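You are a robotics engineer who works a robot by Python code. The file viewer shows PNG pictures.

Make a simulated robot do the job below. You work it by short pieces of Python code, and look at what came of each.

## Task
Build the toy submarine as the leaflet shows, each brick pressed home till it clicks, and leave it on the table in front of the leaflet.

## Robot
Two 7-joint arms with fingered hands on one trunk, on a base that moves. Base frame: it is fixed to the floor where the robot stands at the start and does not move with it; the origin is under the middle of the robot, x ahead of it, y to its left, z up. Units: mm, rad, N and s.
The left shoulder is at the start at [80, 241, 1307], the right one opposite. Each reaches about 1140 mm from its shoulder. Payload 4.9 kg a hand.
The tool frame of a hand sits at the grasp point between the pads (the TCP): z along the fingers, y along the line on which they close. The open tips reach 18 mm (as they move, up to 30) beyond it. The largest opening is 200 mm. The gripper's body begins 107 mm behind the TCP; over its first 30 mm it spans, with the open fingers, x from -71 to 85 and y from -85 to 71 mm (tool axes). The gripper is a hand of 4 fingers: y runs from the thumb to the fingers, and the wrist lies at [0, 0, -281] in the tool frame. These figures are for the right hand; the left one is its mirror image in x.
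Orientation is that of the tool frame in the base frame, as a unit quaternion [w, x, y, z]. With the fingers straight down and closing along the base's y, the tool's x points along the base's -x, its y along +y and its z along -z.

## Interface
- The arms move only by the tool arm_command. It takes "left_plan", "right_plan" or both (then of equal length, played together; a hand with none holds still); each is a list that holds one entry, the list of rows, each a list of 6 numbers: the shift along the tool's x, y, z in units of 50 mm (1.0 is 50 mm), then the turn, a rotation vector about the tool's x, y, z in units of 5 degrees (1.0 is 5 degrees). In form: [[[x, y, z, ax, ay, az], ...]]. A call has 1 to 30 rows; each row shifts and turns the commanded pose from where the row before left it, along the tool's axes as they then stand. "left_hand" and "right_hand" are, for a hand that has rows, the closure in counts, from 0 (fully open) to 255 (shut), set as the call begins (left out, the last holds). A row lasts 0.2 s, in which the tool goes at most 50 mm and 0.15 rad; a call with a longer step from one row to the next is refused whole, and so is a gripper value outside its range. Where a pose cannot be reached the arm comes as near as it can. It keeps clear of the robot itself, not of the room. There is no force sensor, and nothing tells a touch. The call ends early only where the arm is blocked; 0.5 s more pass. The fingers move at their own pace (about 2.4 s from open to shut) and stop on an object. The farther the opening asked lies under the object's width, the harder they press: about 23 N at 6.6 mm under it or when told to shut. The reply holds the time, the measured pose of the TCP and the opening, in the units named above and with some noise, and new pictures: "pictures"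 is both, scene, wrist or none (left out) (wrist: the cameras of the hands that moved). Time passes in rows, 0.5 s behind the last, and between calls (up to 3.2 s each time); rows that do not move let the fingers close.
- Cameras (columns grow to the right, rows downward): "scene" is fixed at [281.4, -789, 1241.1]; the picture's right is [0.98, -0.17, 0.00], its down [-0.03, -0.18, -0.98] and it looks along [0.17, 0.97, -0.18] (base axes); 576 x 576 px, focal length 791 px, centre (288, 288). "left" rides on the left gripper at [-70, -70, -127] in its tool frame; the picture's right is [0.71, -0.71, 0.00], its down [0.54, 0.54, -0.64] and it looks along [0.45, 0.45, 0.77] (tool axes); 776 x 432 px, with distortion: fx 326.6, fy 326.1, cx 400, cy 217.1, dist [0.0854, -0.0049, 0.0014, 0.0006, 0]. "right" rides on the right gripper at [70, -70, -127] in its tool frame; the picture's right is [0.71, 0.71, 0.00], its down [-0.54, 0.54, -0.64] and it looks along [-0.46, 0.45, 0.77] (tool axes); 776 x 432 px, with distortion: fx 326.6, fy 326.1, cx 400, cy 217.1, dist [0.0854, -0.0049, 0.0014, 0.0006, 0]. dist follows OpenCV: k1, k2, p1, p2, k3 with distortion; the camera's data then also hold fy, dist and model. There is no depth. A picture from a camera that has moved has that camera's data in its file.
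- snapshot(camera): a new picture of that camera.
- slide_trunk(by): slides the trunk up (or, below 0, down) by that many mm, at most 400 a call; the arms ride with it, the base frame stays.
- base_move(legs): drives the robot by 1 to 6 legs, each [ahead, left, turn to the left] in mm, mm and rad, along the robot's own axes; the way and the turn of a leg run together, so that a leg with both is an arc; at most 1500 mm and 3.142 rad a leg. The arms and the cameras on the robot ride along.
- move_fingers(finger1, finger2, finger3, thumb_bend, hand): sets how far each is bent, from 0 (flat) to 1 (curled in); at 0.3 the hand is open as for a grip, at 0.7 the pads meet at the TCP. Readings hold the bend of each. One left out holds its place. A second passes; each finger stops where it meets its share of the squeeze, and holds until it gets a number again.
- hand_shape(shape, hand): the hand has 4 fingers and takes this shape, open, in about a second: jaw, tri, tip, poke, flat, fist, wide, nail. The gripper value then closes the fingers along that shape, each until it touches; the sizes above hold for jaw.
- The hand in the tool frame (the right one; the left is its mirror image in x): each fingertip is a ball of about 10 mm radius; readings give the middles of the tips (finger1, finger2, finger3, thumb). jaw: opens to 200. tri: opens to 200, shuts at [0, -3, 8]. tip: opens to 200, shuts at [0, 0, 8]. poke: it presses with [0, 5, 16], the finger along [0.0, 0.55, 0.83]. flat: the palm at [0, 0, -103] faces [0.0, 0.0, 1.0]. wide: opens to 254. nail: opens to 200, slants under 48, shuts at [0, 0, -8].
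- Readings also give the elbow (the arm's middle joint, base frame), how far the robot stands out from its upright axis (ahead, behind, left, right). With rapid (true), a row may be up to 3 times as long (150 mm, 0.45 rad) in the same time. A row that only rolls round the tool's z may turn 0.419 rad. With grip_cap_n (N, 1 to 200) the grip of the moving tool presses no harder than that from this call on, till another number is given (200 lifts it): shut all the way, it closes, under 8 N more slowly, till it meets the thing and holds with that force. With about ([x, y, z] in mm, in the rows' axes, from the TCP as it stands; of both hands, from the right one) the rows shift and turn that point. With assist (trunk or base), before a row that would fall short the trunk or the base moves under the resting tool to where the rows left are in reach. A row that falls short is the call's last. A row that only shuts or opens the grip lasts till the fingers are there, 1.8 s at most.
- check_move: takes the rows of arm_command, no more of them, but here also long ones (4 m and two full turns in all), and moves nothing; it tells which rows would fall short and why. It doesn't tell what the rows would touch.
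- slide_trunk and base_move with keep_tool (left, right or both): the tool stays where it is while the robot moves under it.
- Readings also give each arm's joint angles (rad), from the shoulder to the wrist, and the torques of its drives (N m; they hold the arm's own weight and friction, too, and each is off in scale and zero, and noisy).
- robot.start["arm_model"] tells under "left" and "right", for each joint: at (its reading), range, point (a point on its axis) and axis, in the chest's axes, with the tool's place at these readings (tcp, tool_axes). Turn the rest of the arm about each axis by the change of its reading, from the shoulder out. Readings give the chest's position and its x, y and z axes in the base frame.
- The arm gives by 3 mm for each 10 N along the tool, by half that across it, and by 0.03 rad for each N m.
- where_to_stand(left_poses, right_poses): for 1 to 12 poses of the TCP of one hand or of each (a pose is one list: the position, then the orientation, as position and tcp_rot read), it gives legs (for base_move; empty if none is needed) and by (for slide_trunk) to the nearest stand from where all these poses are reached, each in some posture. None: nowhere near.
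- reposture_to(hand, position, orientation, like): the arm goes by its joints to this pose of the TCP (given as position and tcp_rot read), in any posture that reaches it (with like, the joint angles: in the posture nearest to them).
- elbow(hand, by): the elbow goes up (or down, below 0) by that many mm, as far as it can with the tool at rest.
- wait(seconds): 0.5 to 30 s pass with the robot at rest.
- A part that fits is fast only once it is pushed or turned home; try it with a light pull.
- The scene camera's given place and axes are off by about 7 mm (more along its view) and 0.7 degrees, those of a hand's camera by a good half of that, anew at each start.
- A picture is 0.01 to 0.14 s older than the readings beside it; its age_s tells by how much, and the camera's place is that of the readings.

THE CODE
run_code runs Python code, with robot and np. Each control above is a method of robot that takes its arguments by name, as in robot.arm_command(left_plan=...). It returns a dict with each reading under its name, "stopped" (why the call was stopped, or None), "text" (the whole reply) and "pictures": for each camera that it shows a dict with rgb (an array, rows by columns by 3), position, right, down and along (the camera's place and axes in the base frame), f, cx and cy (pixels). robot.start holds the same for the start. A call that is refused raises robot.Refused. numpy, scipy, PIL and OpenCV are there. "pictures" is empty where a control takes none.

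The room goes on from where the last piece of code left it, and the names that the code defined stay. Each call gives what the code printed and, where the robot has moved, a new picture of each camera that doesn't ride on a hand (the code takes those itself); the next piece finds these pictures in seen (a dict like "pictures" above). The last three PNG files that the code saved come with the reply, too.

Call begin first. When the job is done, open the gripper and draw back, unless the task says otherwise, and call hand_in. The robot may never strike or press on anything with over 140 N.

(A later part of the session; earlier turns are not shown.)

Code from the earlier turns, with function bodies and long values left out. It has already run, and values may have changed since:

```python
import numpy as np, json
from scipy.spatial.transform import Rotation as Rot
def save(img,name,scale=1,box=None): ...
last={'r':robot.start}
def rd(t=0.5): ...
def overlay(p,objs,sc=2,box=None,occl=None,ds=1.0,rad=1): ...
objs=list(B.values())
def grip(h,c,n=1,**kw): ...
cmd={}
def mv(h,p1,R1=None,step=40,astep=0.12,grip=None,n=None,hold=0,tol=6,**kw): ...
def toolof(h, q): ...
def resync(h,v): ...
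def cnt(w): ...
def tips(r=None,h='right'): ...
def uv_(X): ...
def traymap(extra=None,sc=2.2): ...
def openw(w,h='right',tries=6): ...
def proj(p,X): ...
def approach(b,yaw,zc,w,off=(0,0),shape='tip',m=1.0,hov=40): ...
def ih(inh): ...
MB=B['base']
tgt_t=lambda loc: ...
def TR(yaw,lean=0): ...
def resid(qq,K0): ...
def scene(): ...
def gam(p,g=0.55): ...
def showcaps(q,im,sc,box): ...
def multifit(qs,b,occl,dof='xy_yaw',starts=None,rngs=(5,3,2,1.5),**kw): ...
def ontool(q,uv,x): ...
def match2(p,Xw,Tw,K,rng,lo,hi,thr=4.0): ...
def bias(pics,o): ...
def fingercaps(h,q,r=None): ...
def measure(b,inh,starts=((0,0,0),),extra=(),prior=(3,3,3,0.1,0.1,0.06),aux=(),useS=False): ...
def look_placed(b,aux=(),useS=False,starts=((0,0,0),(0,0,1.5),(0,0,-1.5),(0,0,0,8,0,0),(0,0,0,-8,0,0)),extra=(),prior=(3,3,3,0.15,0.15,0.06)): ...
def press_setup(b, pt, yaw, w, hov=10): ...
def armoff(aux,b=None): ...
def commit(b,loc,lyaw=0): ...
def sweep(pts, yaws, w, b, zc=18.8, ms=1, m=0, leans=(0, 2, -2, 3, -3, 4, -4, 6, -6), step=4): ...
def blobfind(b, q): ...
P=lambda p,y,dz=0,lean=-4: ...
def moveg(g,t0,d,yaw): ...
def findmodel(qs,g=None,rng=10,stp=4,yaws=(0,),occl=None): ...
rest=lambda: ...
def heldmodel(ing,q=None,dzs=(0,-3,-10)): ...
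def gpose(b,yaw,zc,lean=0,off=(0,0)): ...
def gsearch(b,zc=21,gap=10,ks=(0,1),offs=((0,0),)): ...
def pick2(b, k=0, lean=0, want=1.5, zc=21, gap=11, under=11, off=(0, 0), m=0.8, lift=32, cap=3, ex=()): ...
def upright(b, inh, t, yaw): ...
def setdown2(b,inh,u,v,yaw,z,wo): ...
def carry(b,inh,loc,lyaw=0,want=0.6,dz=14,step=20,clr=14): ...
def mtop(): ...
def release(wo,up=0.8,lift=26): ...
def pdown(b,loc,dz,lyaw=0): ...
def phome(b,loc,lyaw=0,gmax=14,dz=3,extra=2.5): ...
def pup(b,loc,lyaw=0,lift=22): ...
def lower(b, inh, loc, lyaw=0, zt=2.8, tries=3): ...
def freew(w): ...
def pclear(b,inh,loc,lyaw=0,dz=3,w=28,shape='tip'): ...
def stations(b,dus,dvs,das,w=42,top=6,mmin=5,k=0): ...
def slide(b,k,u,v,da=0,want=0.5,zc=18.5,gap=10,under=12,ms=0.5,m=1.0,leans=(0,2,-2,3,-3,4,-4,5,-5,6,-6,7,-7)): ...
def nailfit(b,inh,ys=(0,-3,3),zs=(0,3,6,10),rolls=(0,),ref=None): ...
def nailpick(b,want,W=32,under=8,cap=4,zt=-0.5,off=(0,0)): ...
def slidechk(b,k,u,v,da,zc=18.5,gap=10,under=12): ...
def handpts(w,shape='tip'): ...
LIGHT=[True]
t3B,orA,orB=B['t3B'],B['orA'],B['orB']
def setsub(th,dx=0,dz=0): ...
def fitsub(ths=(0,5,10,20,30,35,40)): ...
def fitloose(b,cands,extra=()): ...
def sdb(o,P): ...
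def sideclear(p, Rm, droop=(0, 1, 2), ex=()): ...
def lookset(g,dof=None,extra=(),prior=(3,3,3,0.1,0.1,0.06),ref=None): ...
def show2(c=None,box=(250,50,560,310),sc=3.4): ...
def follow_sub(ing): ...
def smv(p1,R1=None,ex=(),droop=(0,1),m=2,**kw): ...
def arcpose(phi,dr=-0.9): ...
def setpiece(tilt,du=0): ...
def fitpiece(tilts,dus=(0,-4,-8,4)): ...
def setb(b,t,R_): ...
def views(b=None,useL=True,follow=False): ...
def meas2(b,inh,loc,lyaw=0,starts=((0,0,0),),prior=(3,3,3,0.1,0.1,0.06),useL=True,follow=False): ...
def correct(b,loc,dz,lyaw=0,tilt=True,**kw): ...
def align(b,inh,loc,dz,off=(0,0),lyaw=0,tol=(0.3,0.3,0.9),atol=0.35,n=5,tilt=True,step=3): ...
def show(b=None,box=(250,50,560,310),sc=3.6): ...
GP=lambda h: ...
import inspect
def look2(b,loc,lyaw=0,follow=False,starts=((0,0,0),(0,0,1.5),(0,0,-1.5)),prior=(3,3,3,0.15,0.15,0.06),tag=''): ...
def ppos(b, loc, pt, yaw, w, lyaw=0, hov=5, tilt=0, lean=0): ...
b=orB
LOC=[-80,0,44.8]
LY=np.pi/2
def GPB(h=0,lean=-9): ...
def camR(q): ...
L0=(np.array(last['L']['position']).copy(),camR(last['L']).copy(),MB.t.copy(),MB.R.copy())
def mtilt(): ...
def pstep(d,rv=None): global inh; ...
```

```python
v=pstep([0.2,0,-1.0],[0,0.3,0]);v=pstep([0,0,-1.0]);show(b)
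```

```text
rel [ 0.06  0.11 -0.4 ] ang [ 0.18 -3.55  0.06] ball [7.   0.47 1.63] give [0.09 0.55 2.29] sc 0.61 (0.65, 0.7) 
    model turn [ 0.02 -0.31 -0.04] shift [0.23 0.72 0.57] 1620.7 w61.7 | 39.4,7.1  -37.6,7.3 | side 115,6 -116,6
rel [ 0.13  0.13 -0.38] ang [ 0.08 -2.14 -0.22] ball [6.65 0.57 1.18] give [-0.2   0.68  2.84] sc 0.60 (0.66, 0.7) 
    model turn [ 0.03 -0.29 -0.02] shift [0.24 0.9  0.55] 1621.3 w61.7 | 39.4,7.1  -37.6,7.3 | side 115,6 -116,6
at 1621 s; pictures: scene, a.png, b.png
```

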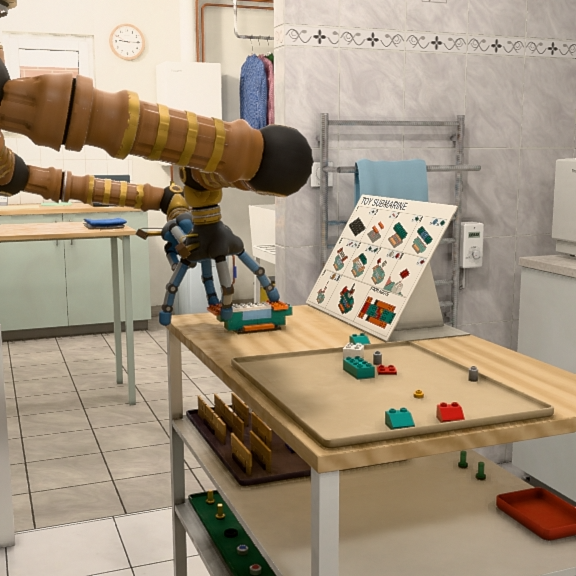

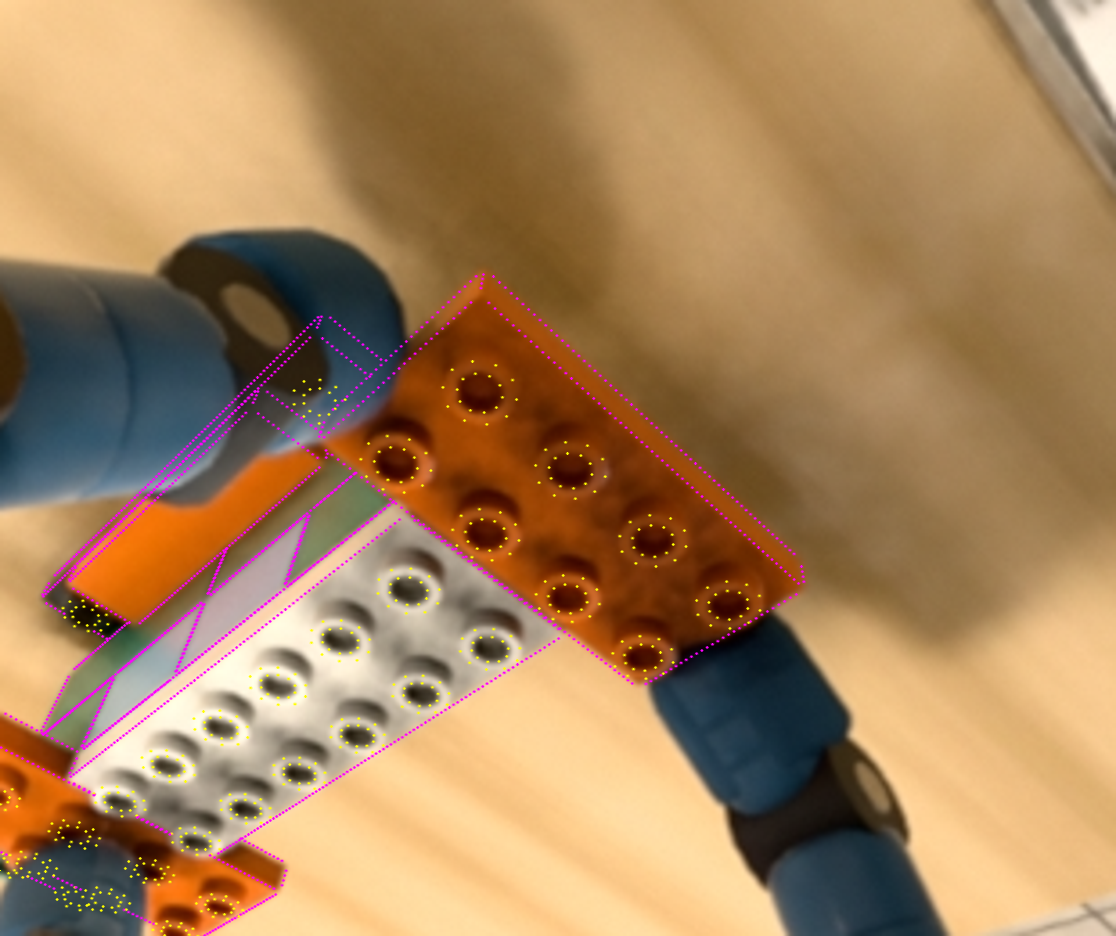

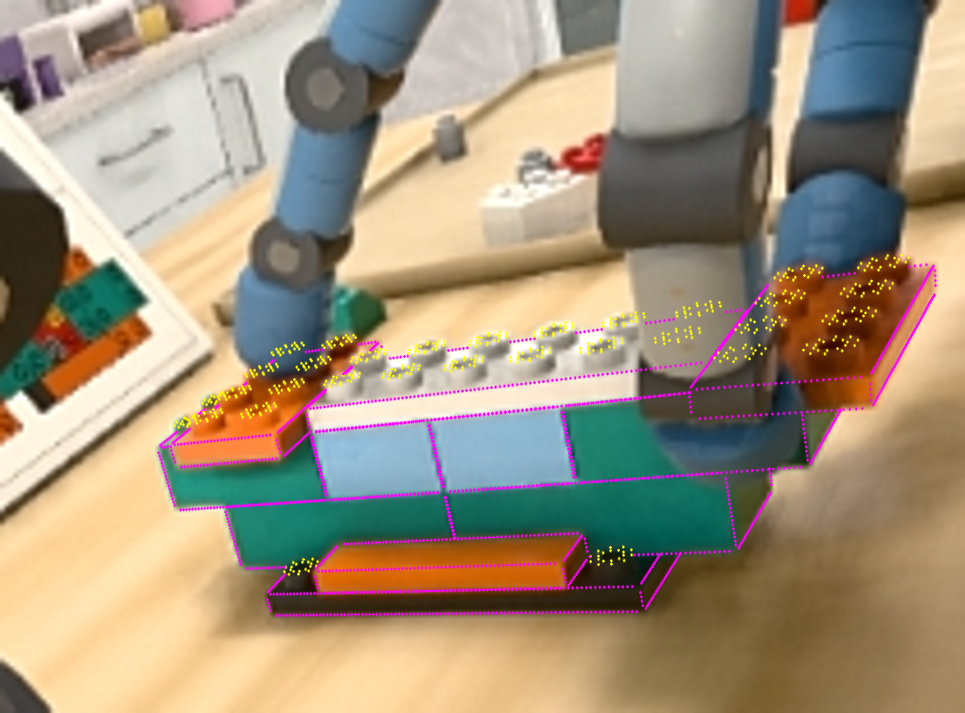

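```python
v=pstep([0.2,0,-0.9])
v=pstep([0,0,max(v[2]-0.8,0)])
openw(76);v=look2(b,LOC,LY,tag='open');print(mtilt())
smv(cmd['right'][0]+[0,0,8],step=3,ex=['orB','orA'],droop=(0,));smv(cmd['right'][0]+[0,0,18],step=8,ex=['orB'],droop=(0,))
v=look2(b,LOC,LY,follow=True,tag='free');show(b)
```

```text
rel [ 0.08  0.08 -0.24] ang [ 0.17 -1.73 -0.22] ball [6.77 0.5  0.98] give [-0.36  0.56  3.68] sc 0.61 (0.67, 0.71) 
    model turn [ 0.04 -0.13  0.03] shift [0.39 0.74 0.26] 1622.0 w61.7 | 39.4,7.1  -37.6,7.3 | side 115,6 -116,6
rel [-0.07  0.01 -0.03] ang [ 0.06 -1.4  -0.19] ball [6.74 0.47 1.51] give [-0.53  0.45  1.55] sc 0.62 (0.67, 0.71) 
    model turn [ 0.01 -0.09  0.04] shift [0.4  0.63 0.13] 1623.2 w61.6 | 39.4,7.1  -37.6,7.3 | side 115,6 -116,7
open tcp 52.6 give [-1.11  0.38 -0.06] rel [-0.1  -0.08  0.05] ang [ 0.07 -1.14 -0.24] sc 0.64 (0.67, 0.7) 1625.4 w77.8 | 47.7,7.6  -46.7,8.1 
model turn [-0.03  0.05  0.1 ] shift [0.66 0.58 0.06]
follow 0.62 [-1.74  1.19  0.  ]
free tcp 78.3 give [-2.12  0.99 -0.33] rel [-0.01 -0.06  0.03] ang [-0.09 -1.06 -0.4 ] sc 0.66 (0.65, 0.7) 1627.6 w77.9 | 47.7,7.6  -46.7,8.1
at 1628 s; pictures: scene, a.png, b.png
```

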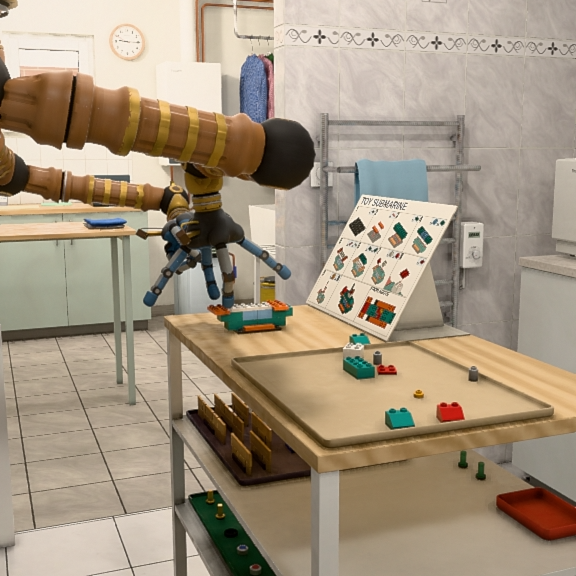

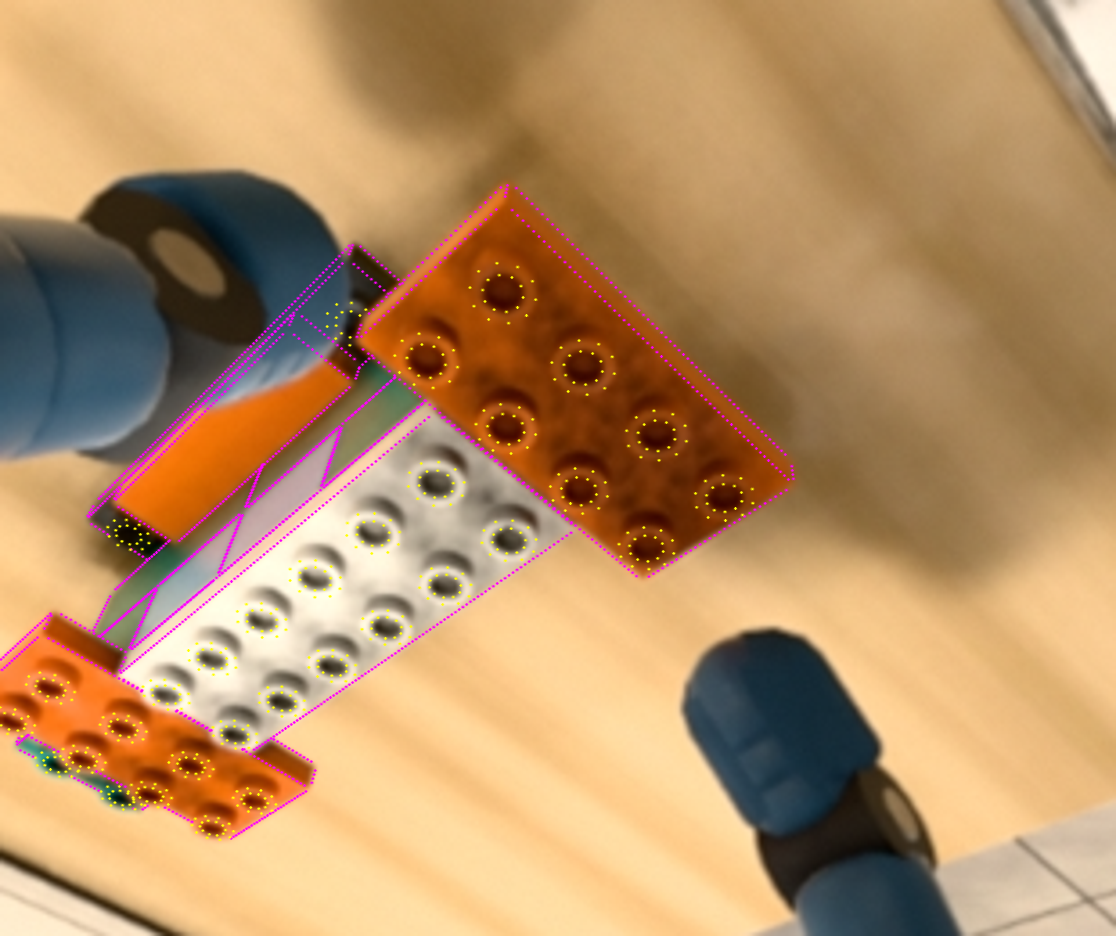

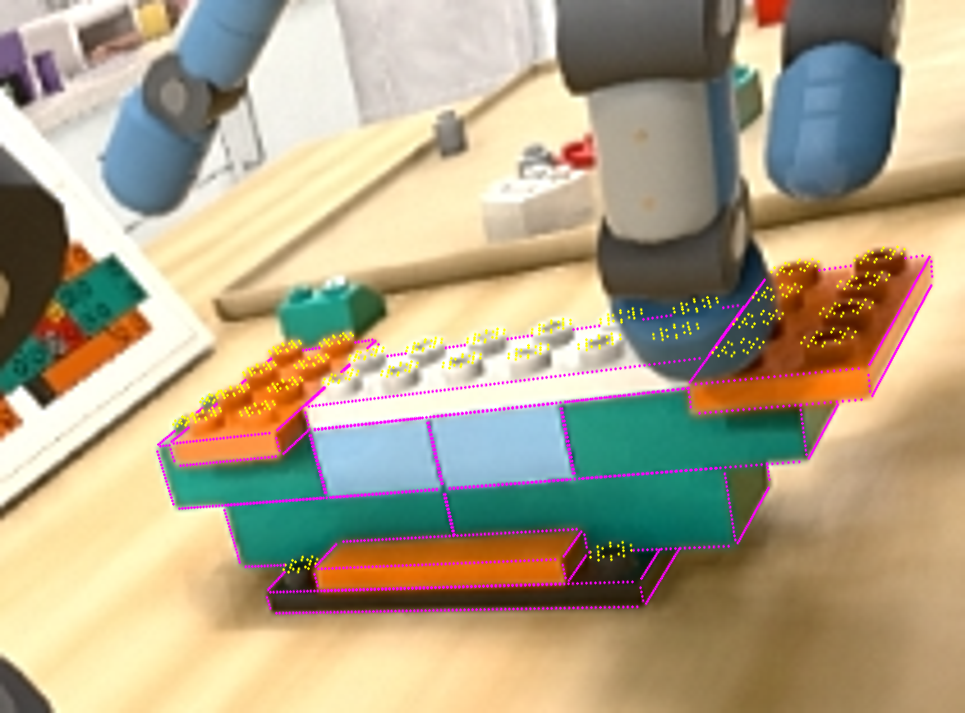

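```python
resync('right',v)
def setL0():
    global L0
    L0=(np.array(last['L']['position']).copy(),camR(last['L']).copy(),MB.t.copy(),MB.R.copy())
setL0()
smv(cmd['right'][0]+[0,0,14],step=8,droop=(0,1,2))
Rm=TR(MB.yaw,-0.3);GP=lambda h:tgt_t([-70.5,0,51.2+3.5])+[0,0,9.3+h]-Rm@[0,0,8]
smv(GP(22),Rm,step=8,droop=(0,1,2));freew(0);print(tips())
smv(GP(7),step=6,droop=(0,1,2));v=look2(b,LOC,LY,tag='over');resync('right',v)
mv('right',GP(3),Rm,step=2);v=look2(b,LOC,LY,tag='near');resync('right',v*[1,1,1,0,0,0]);tp,tR=toolof('right',last['qs'][0]);print(MB.R.T@(tp+tR@[-116,0,6.5]-MB.t),mtilt())
show(b)
```

```text
1634.2 w0.1 | 6.4,7.8  -6.0,8.5 | side 117,6 -116,6
over tcp 78.2 give [-0.51  0.53 -0.76] rel [-0.03  0.07  0.03] ang [-0.06 -0.97 -0.39] sc 0.59 (0.41, 0.72) 1635.4 w0.1 | 6.4,7.8  -6.0,8.5 
near tcp 75.7 give [0.41 0.04 0.72] rel [-0.05 -0.11  0.01] ang [-0.23 -0.96 -0.46] sc 0.59 (0.43, 0.72) 1636.3 w0.1 | 6.4,7.8  -6.0,8.5 
[45.91  0.23 69.89] model turn [0.07 0.02 0.  ] shift [-0.14  0.13  0.08]
at 1636 s; pictures: scene, a.png, b.png
```

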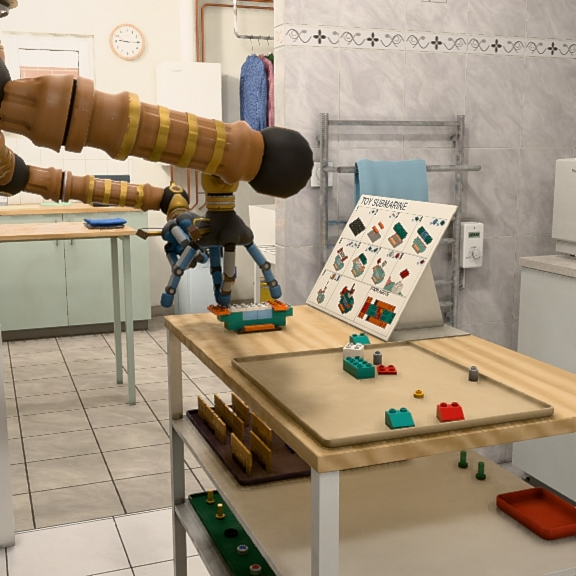

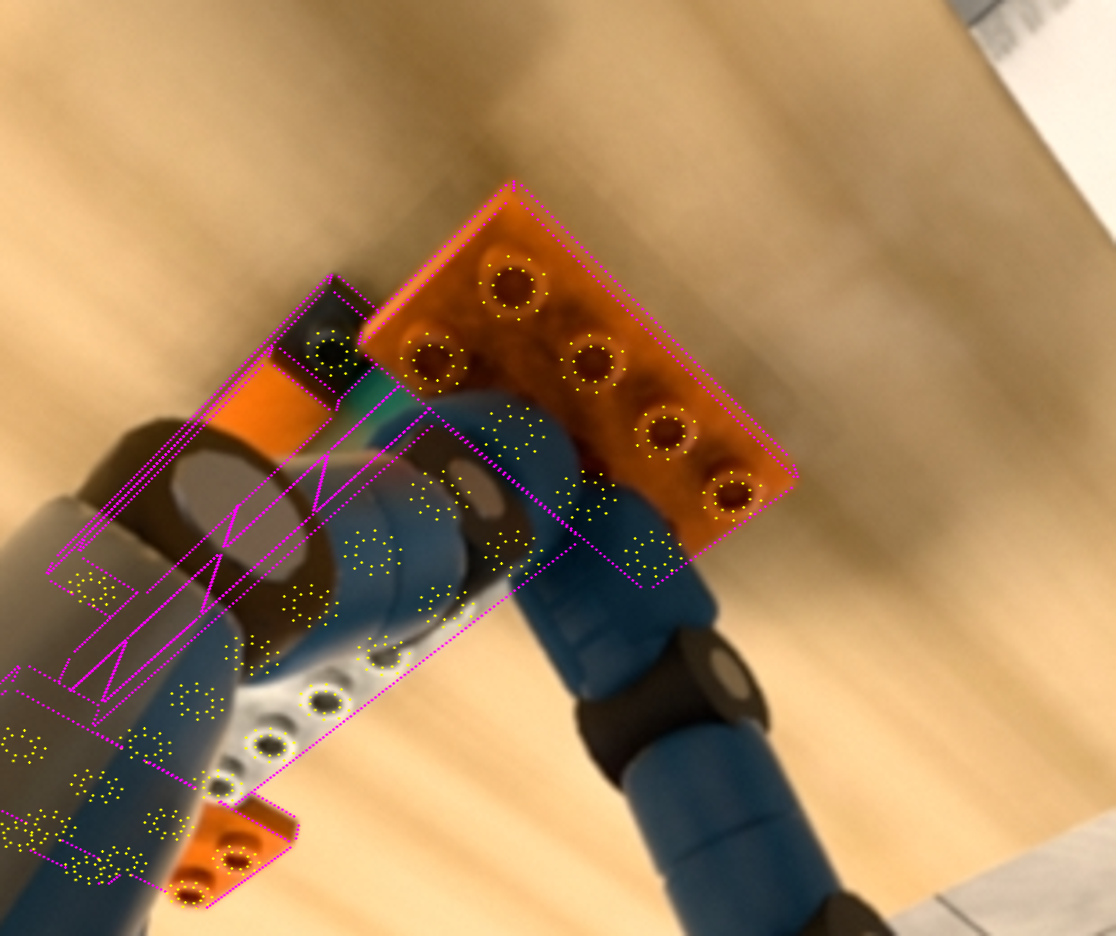

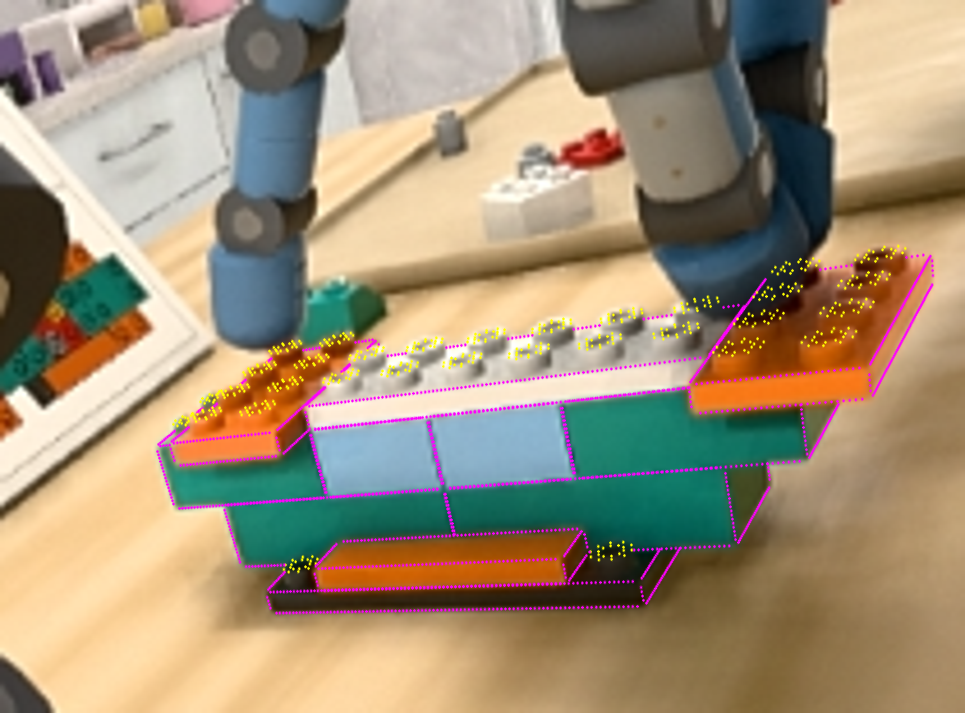

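```python
p0,R0=cmd['right'];M=Rot.from_rotvec(MB.R@np.radians([0,1.0,0])).as_matrix();c=p0+R0@[0,0,17]
mv('right',c+M@(p0-c)-[0,0,2.5],M@R0,step=1.5)
for i in range(5):
    v=pdown(b,LOC,1.3,LY);print('   ',mtilt())
    if v[2]>4.3: break
show(b)
```

```text
press tcp 72.0 give [-0.53  0.25  0.12] rel [-0.04  0.12  0.19] ang [-0.57 -1.46 -0.6 ] sc 0.59 (0.47, 0.71) 1637.9 w0.1 | 6.4,7.8  -6.0,8.5 
    model turn [ 0.04 -0.05 -0.03] shift [0.04 0.01 0.03]
press tcp 71.9 give [-0.32  0.15  1.29] rel [0.07 0.04 0.19] ang [-0.59 -1.67 -0.58] sc 0.56 (0.46, 0.72) 1638.6 w0.1 | 6.4,7.8  -6.0,8.5 
    model turn [ 0.09 -0.01 -0.03] shift [0.06 0.08 0.06]
press tcp 71.8 give [-0.27  0.09  2.52] rel [-0.03 -0.01  0.14] ang [-0.57 -1.68 -0.58] sc 0.57 (0.47, 0.71) 1639.3 w0.1 | 6.4,7.8  -6.0,8.5 
    model turn [ 0.06 -0.08 -0.05] shift [ 0.15 -0.03  0.06]
press tcp 71.2 give [-0.55  0.25  3.21] rel [-0.43 -0.02 -0.14] ang [-0.65 -1.74 -0.8 ] sc 0.52 (0.47, 0.71) 1640.0 w0.1 | 6.4,7.8  -6.0,8.5 
    model turn [ 0.08 -0.67 -0.24] shift [-0.01  0.08  0.76]
press tcp 71.3 give [-0.76  0.07  4.57] rel [-0.65 -0.09 -0.3 ] ang [-0.42 -1.69 -0.91] sc 0.50 (0.46, 0.7) 1640.7 w0.1 | 6.4,7.8  -6.0,8.5 
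    model turn [ 0.1  -0.92 -0.31] shift [-0.04  0.21  1.  ]
at 1641 s; pictures: scene, a.png, b.png
```

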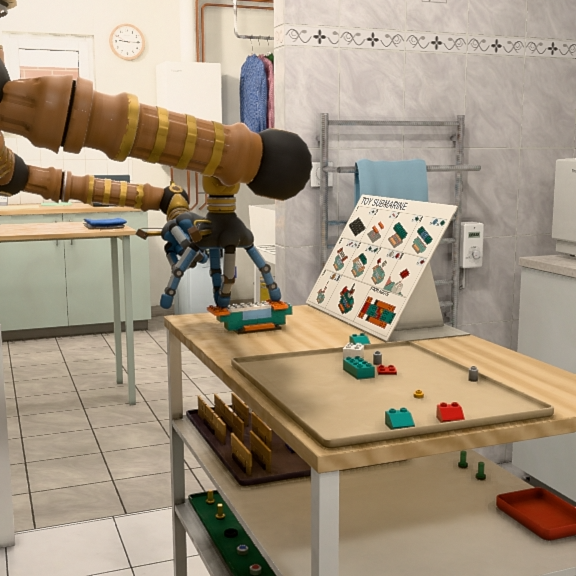

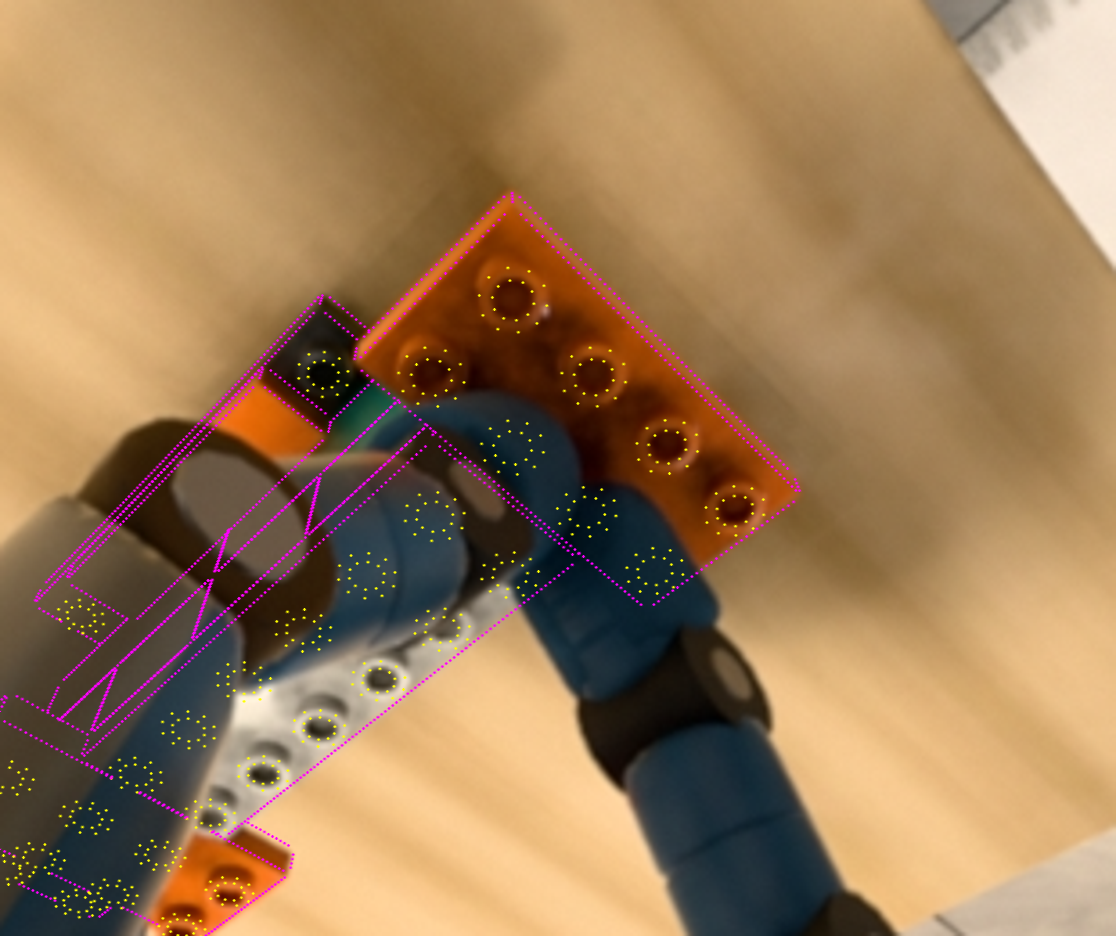

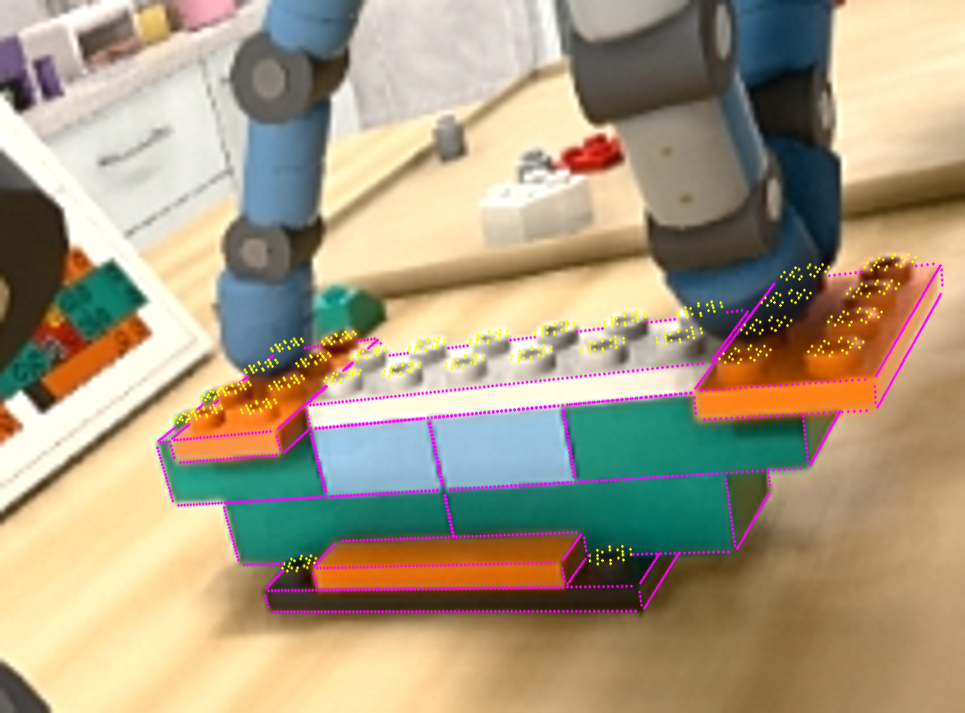

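```python
mv('right',cmd['right'][0]+[0,0,7],step=2,tol=10);mv('right',cmd['right'][0]+[0,0,22],step=8)
freew(100)
v=look2(b,LOC,LY,follow=True,tag='free');v=look2(b,LOC,LY,tag='free');show(b)
L=last['L'];c=proj(L,[tgt_t([-72,16,48])])[0];save(np.rot90(overlay(L,[],sc=12,box=(c[0]-30,c[1]-45,c[0]+30,c[1]+45)),-1),'c.png')
```

```text
follow 0.56 [2.78 1.72 0.  ]
free tcp 95.3 give [ 2.86  1.26 -0.39] rel [ 0.04  0.02 -0.14] ang [ 0.24 -1.28 -0.22] sc 0.65 (0.57, 0.7) 1647.7 w100.2 | 58.5,8.1  -59.6,8.2 
free tcp 95.3 give [ 2.85  1.26 -0.4 ] rel [ 0.03  0.03 -0.15] ang [ 0.32 -1.29 -0.2 ] sc 0.64 (0.58, 0.71) 1647.7 w100.2 | 58.5,8.1  -59.6,8.2
at 1648 s; pictures: scene, a.png, b.png, c.png
```

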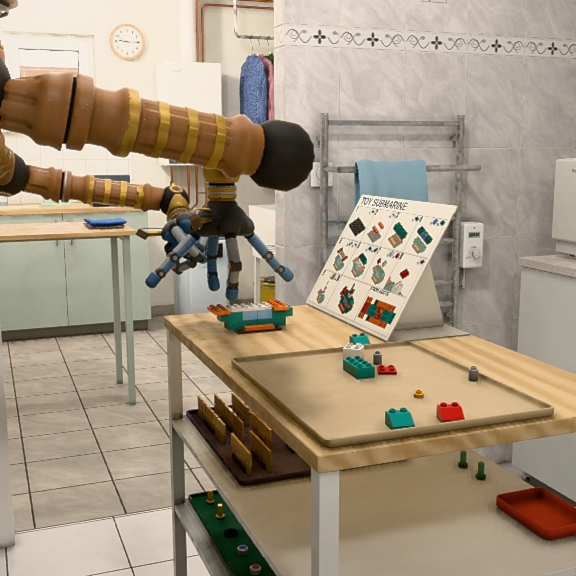

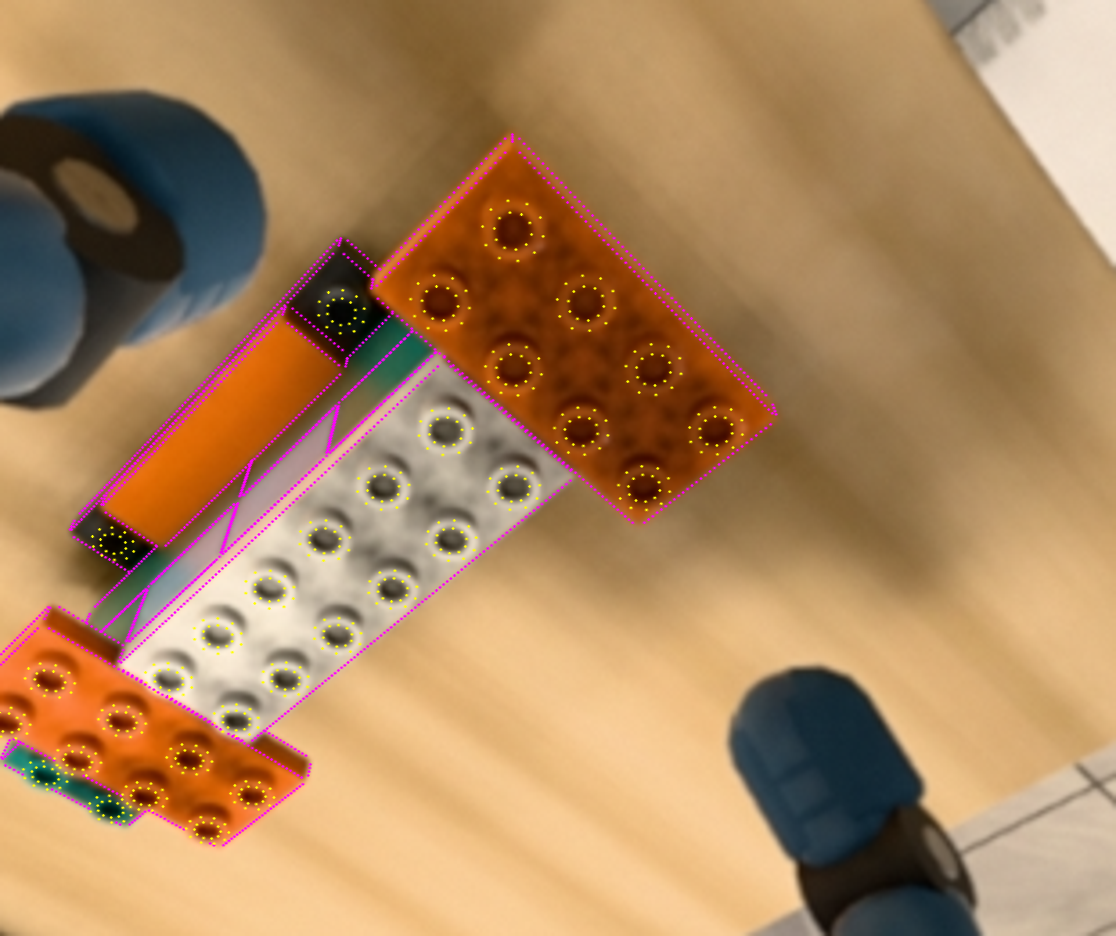

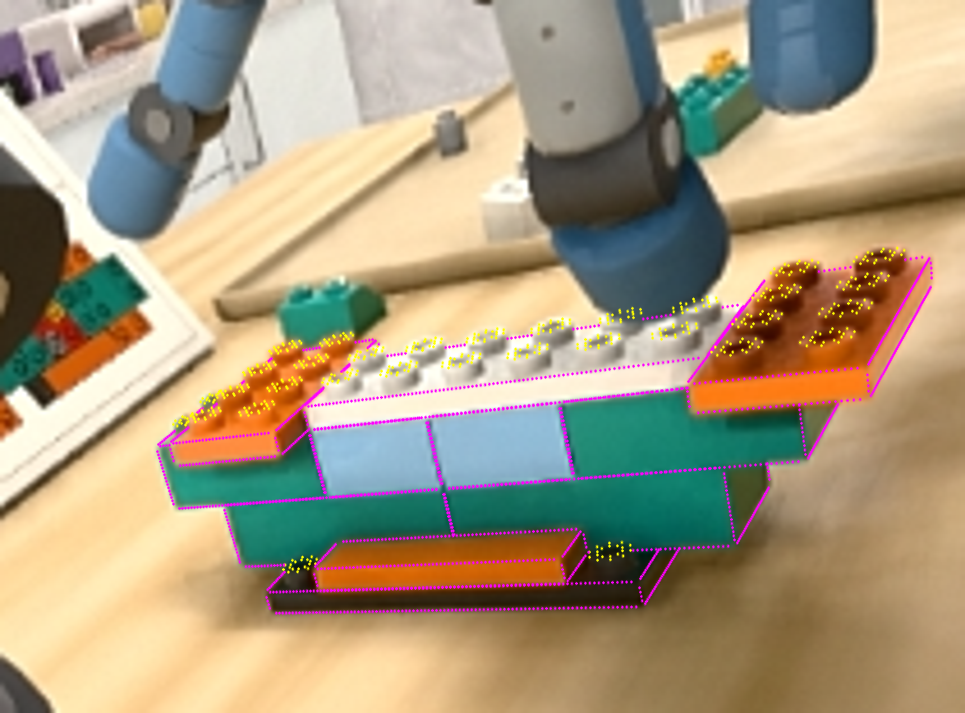

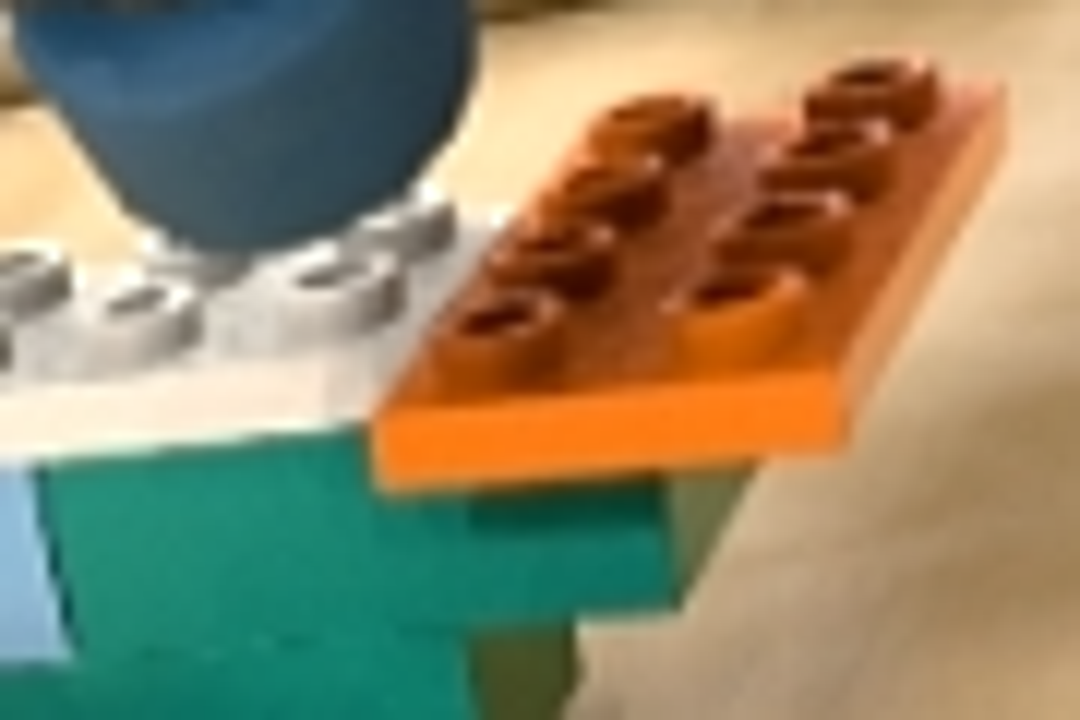

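```python
commit(orB,LOC,LY);resync('right',v);print(uv_(MB.t))
save(traymap(),'c.png')
for o in (t4C,slA,slB,slR,w2,red,gB): gsearch(o)
import dis
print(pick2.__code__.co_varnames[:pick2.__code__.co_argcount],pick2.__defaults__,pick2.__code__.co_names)
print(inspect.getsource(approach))
```

```text
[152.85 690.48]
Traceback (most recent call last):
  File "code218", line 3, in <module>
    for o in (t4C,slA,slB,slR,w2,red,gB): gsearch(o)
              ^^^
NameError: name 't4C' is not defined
at 1648 s; pictures: c.png
```

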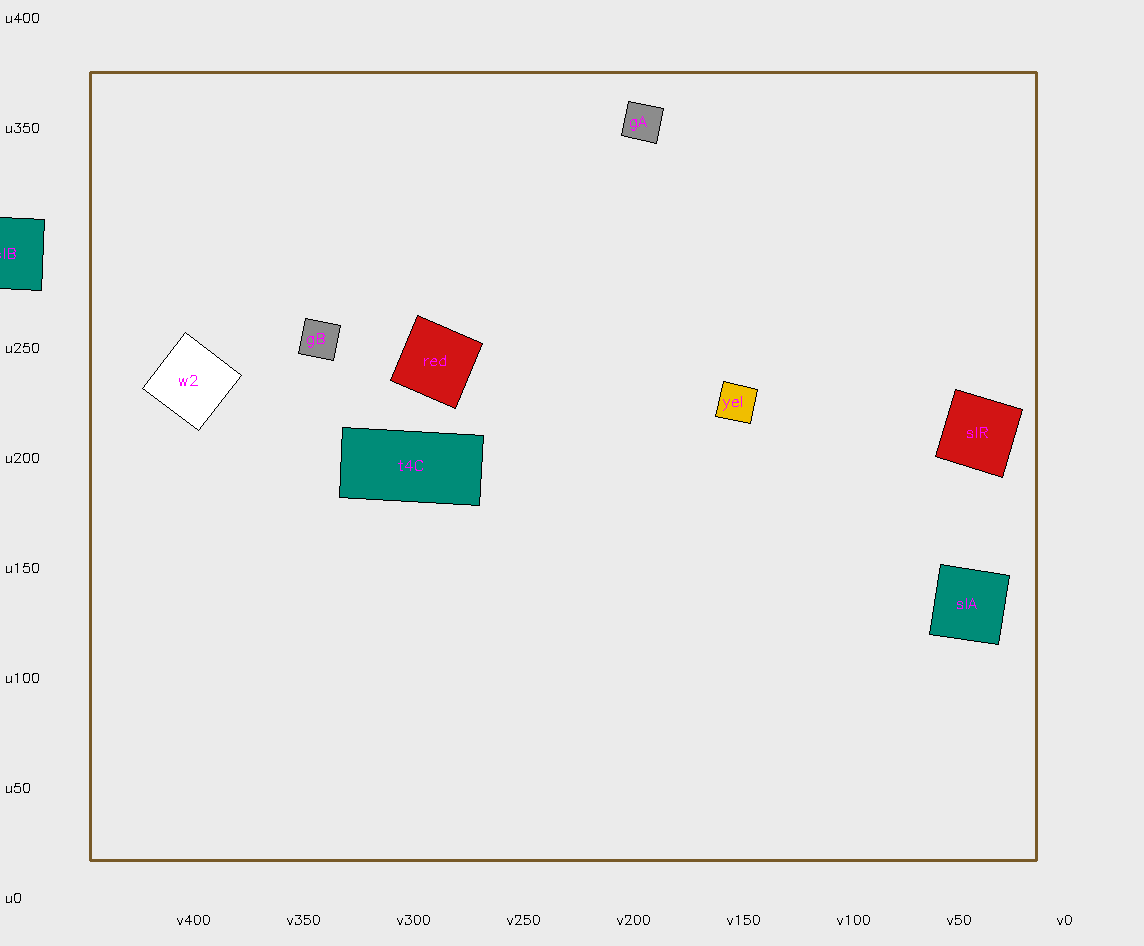

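```python
for o in objs:
    if o.name not in globals() or globals()[o.name] is not o: print('bind',o.name, o.name in globals());globals()[o.name]=o
for o in (t4C,slA,slB,slR,w2,red,gB): gsearch(o)
import dis
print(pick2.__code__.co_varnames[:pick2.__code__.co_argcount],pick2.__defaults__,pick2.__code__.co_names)
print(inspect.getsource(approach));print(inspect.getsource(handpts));print(LIGHT)
```

```text
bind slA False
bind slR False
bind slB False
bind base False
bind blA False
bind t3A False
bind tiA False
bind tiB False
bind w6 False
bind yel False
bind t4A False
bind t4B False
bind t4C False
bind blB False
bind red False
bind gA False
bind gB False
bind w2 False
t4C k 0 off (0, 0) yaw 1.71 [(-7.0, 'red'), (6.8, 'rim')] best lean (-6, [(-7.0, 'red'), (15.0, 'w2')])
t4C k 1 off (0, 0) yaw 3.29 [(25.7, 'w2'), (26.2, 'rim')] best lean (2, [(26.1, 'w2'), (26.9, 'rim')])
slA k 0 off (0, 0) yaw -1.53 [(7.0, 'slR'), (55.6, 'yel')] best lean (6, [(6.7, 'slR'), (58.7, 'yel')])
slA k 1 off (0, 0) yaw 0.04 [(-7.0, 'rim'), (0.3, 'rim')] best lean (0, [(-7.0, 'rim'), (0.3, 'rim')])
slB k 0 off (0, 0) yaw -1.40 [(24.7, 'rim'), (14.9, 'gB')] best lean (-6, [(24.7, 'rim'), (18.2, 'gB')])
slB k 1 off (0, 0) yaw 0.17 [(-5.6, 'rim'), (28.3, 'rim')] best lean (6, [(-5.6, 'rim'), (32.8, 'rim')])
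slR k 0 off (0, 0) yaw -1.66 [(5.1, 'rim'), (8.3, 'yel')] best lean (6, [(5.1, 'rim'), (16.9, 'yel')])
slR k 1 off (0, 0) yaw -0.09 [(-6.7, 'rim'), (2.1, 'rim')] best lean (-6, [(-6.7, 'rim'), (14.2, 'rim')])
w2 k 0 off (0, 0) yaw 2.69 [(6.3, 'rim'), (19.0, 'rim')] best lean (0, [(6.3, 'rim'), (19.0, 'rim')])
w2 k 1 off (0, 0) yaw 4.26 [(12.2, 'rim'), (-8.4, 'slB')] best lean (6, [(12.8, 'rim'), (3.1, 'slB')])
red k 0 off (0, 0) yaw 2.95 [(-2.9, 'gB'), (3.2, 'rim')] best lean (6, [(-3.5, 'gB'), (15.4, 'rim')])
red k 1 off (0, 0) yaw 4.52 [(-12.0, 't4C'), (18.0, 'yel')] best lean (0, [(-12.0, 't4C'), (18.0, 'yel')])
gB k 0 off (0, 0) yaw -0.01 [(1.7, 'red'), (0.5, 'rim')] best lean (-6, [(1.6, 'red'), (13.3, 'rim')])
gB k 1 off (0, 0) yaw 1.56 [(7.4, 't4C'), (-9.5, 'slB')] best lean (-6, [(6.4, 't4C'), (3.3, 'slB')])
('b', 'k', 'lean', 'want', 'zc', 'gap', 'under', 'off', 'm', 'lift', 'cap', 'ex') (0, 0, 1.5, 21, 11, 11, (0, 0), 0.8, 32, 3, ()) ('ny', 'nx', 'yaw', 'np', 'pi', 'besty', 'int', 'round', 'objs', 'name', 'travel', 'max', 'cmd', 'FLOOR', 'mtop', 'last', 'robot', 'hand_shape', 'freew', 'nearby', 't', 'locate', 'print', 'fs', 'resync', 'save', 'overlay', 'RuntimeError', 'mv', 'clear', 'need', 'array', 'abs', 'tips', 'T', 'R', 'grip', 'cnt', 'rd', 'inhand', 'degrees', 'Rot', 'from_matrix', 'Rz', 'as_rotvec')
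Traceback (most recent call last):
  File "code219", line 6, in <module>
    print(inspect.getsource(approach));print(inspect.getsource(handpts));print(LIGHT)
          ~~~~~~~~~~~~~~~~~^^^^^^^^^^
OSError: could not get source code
at 1648 s; pictures: none, as the robot has not moved
```

```python
print(slidechk(t4C,1,160,285,-20))
mv('right',cmd['right'][0]+[0,0,25],step=12)
slide(t4C,1,160,285,da=-20,want=0.1)
gsearch(t4C)
```

```text
(((17.9, 'rim'), -5, (23.9, 'w2')), [(7.8, 'red'), (-4.2, 'w2')])
lean 0 side (9.7, 'rim') pinch (25.0, 'w2') body 16.1
d [-0.03  0.11  0.  ] rot [ 0.   0.  -0.1] n 320 med 0.12 sc 0.58 sd [0.05 0.07 0.   0.   0.   0.15] [-1.75 -1.39 -0.53 -0.08 -0.04  0.19]
1660.6 w61.2 | 38.7,9.1  -41.0,8.4 | side 138,-6 -136,-4
1663.1 w61.2 | 38.7,9.1  -41.0,8.4 | side 138,-6 -136,-4
after 0.6552956456370521 [158.93 282.37] 67.1004014900659
t4C k 0 off (0, 0) yaw 1.37 [(20.0, 'red'), (-1.6, 'w2')] best lean (-6, [(20.5, 'red'), (2.9, 'w2')])
t4C k 1 off (0, 0) yaw 2.94 [(44.1, 'w2'), (10.6, 'rim')] best lean (-6, [(43.0, 'w2'), (23.2, 'rim')])
at 1667 s; pictures: scene, a.png
```

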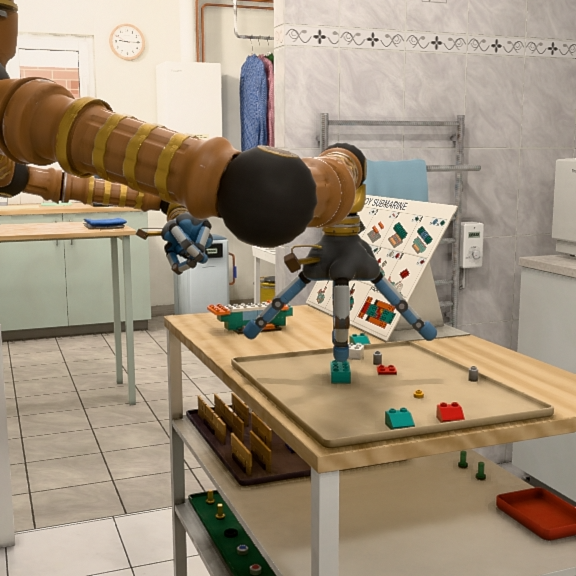

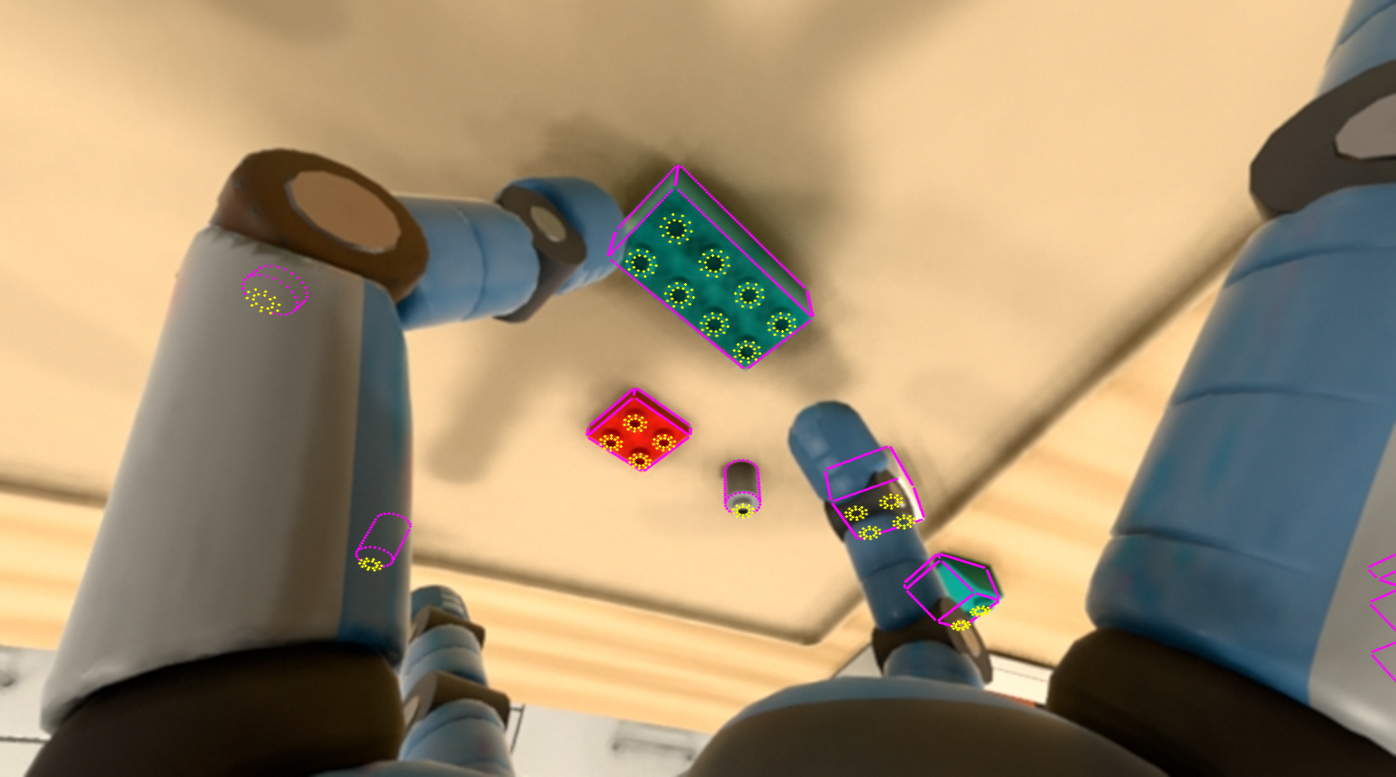

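```python
print(slidechk(t4C,1,155,245,0))
slide(t4C,1,155,245,da=0,want=-0.2)
gsearch(t4C,ks=(0,))
```

```text
(((20.8, 'rim'), -7, (40.9, 'red')), [(42.3, 'red'), (-1.5, 'w2')])
lean 0 side (6.4, 'rim') pinch (42.1, 'red') body 41.7
d [-0.03 -0.24  0.  ] rot [0.   0.   0.04] n 324 med 0.17 sc 0.64 sd [0.06 0.07 0.   0.   0.   0.16] [-0.54 -1.18  0.53 -0.27 -0.03 -0.18]
1678.2 w62.4 | 39.9,8.7  -39.7,7.7 | side 141,-9 -137,-6
1680.7 w62.4 | 39.9,8.7  -39.7,7.7 | side 138,-6 -136,-6
after 0.6370293753996032 [154.87 244.65] 66.92963073156098
t4C k 0 off (0, 0) yaw 1.37 [(44.4, 'red'), (2.5, 'w2')] best lean (-6, [(45.3, 'red'), (15.4, 'w2')])
at 1684 s; pictures: scene, a.png
```

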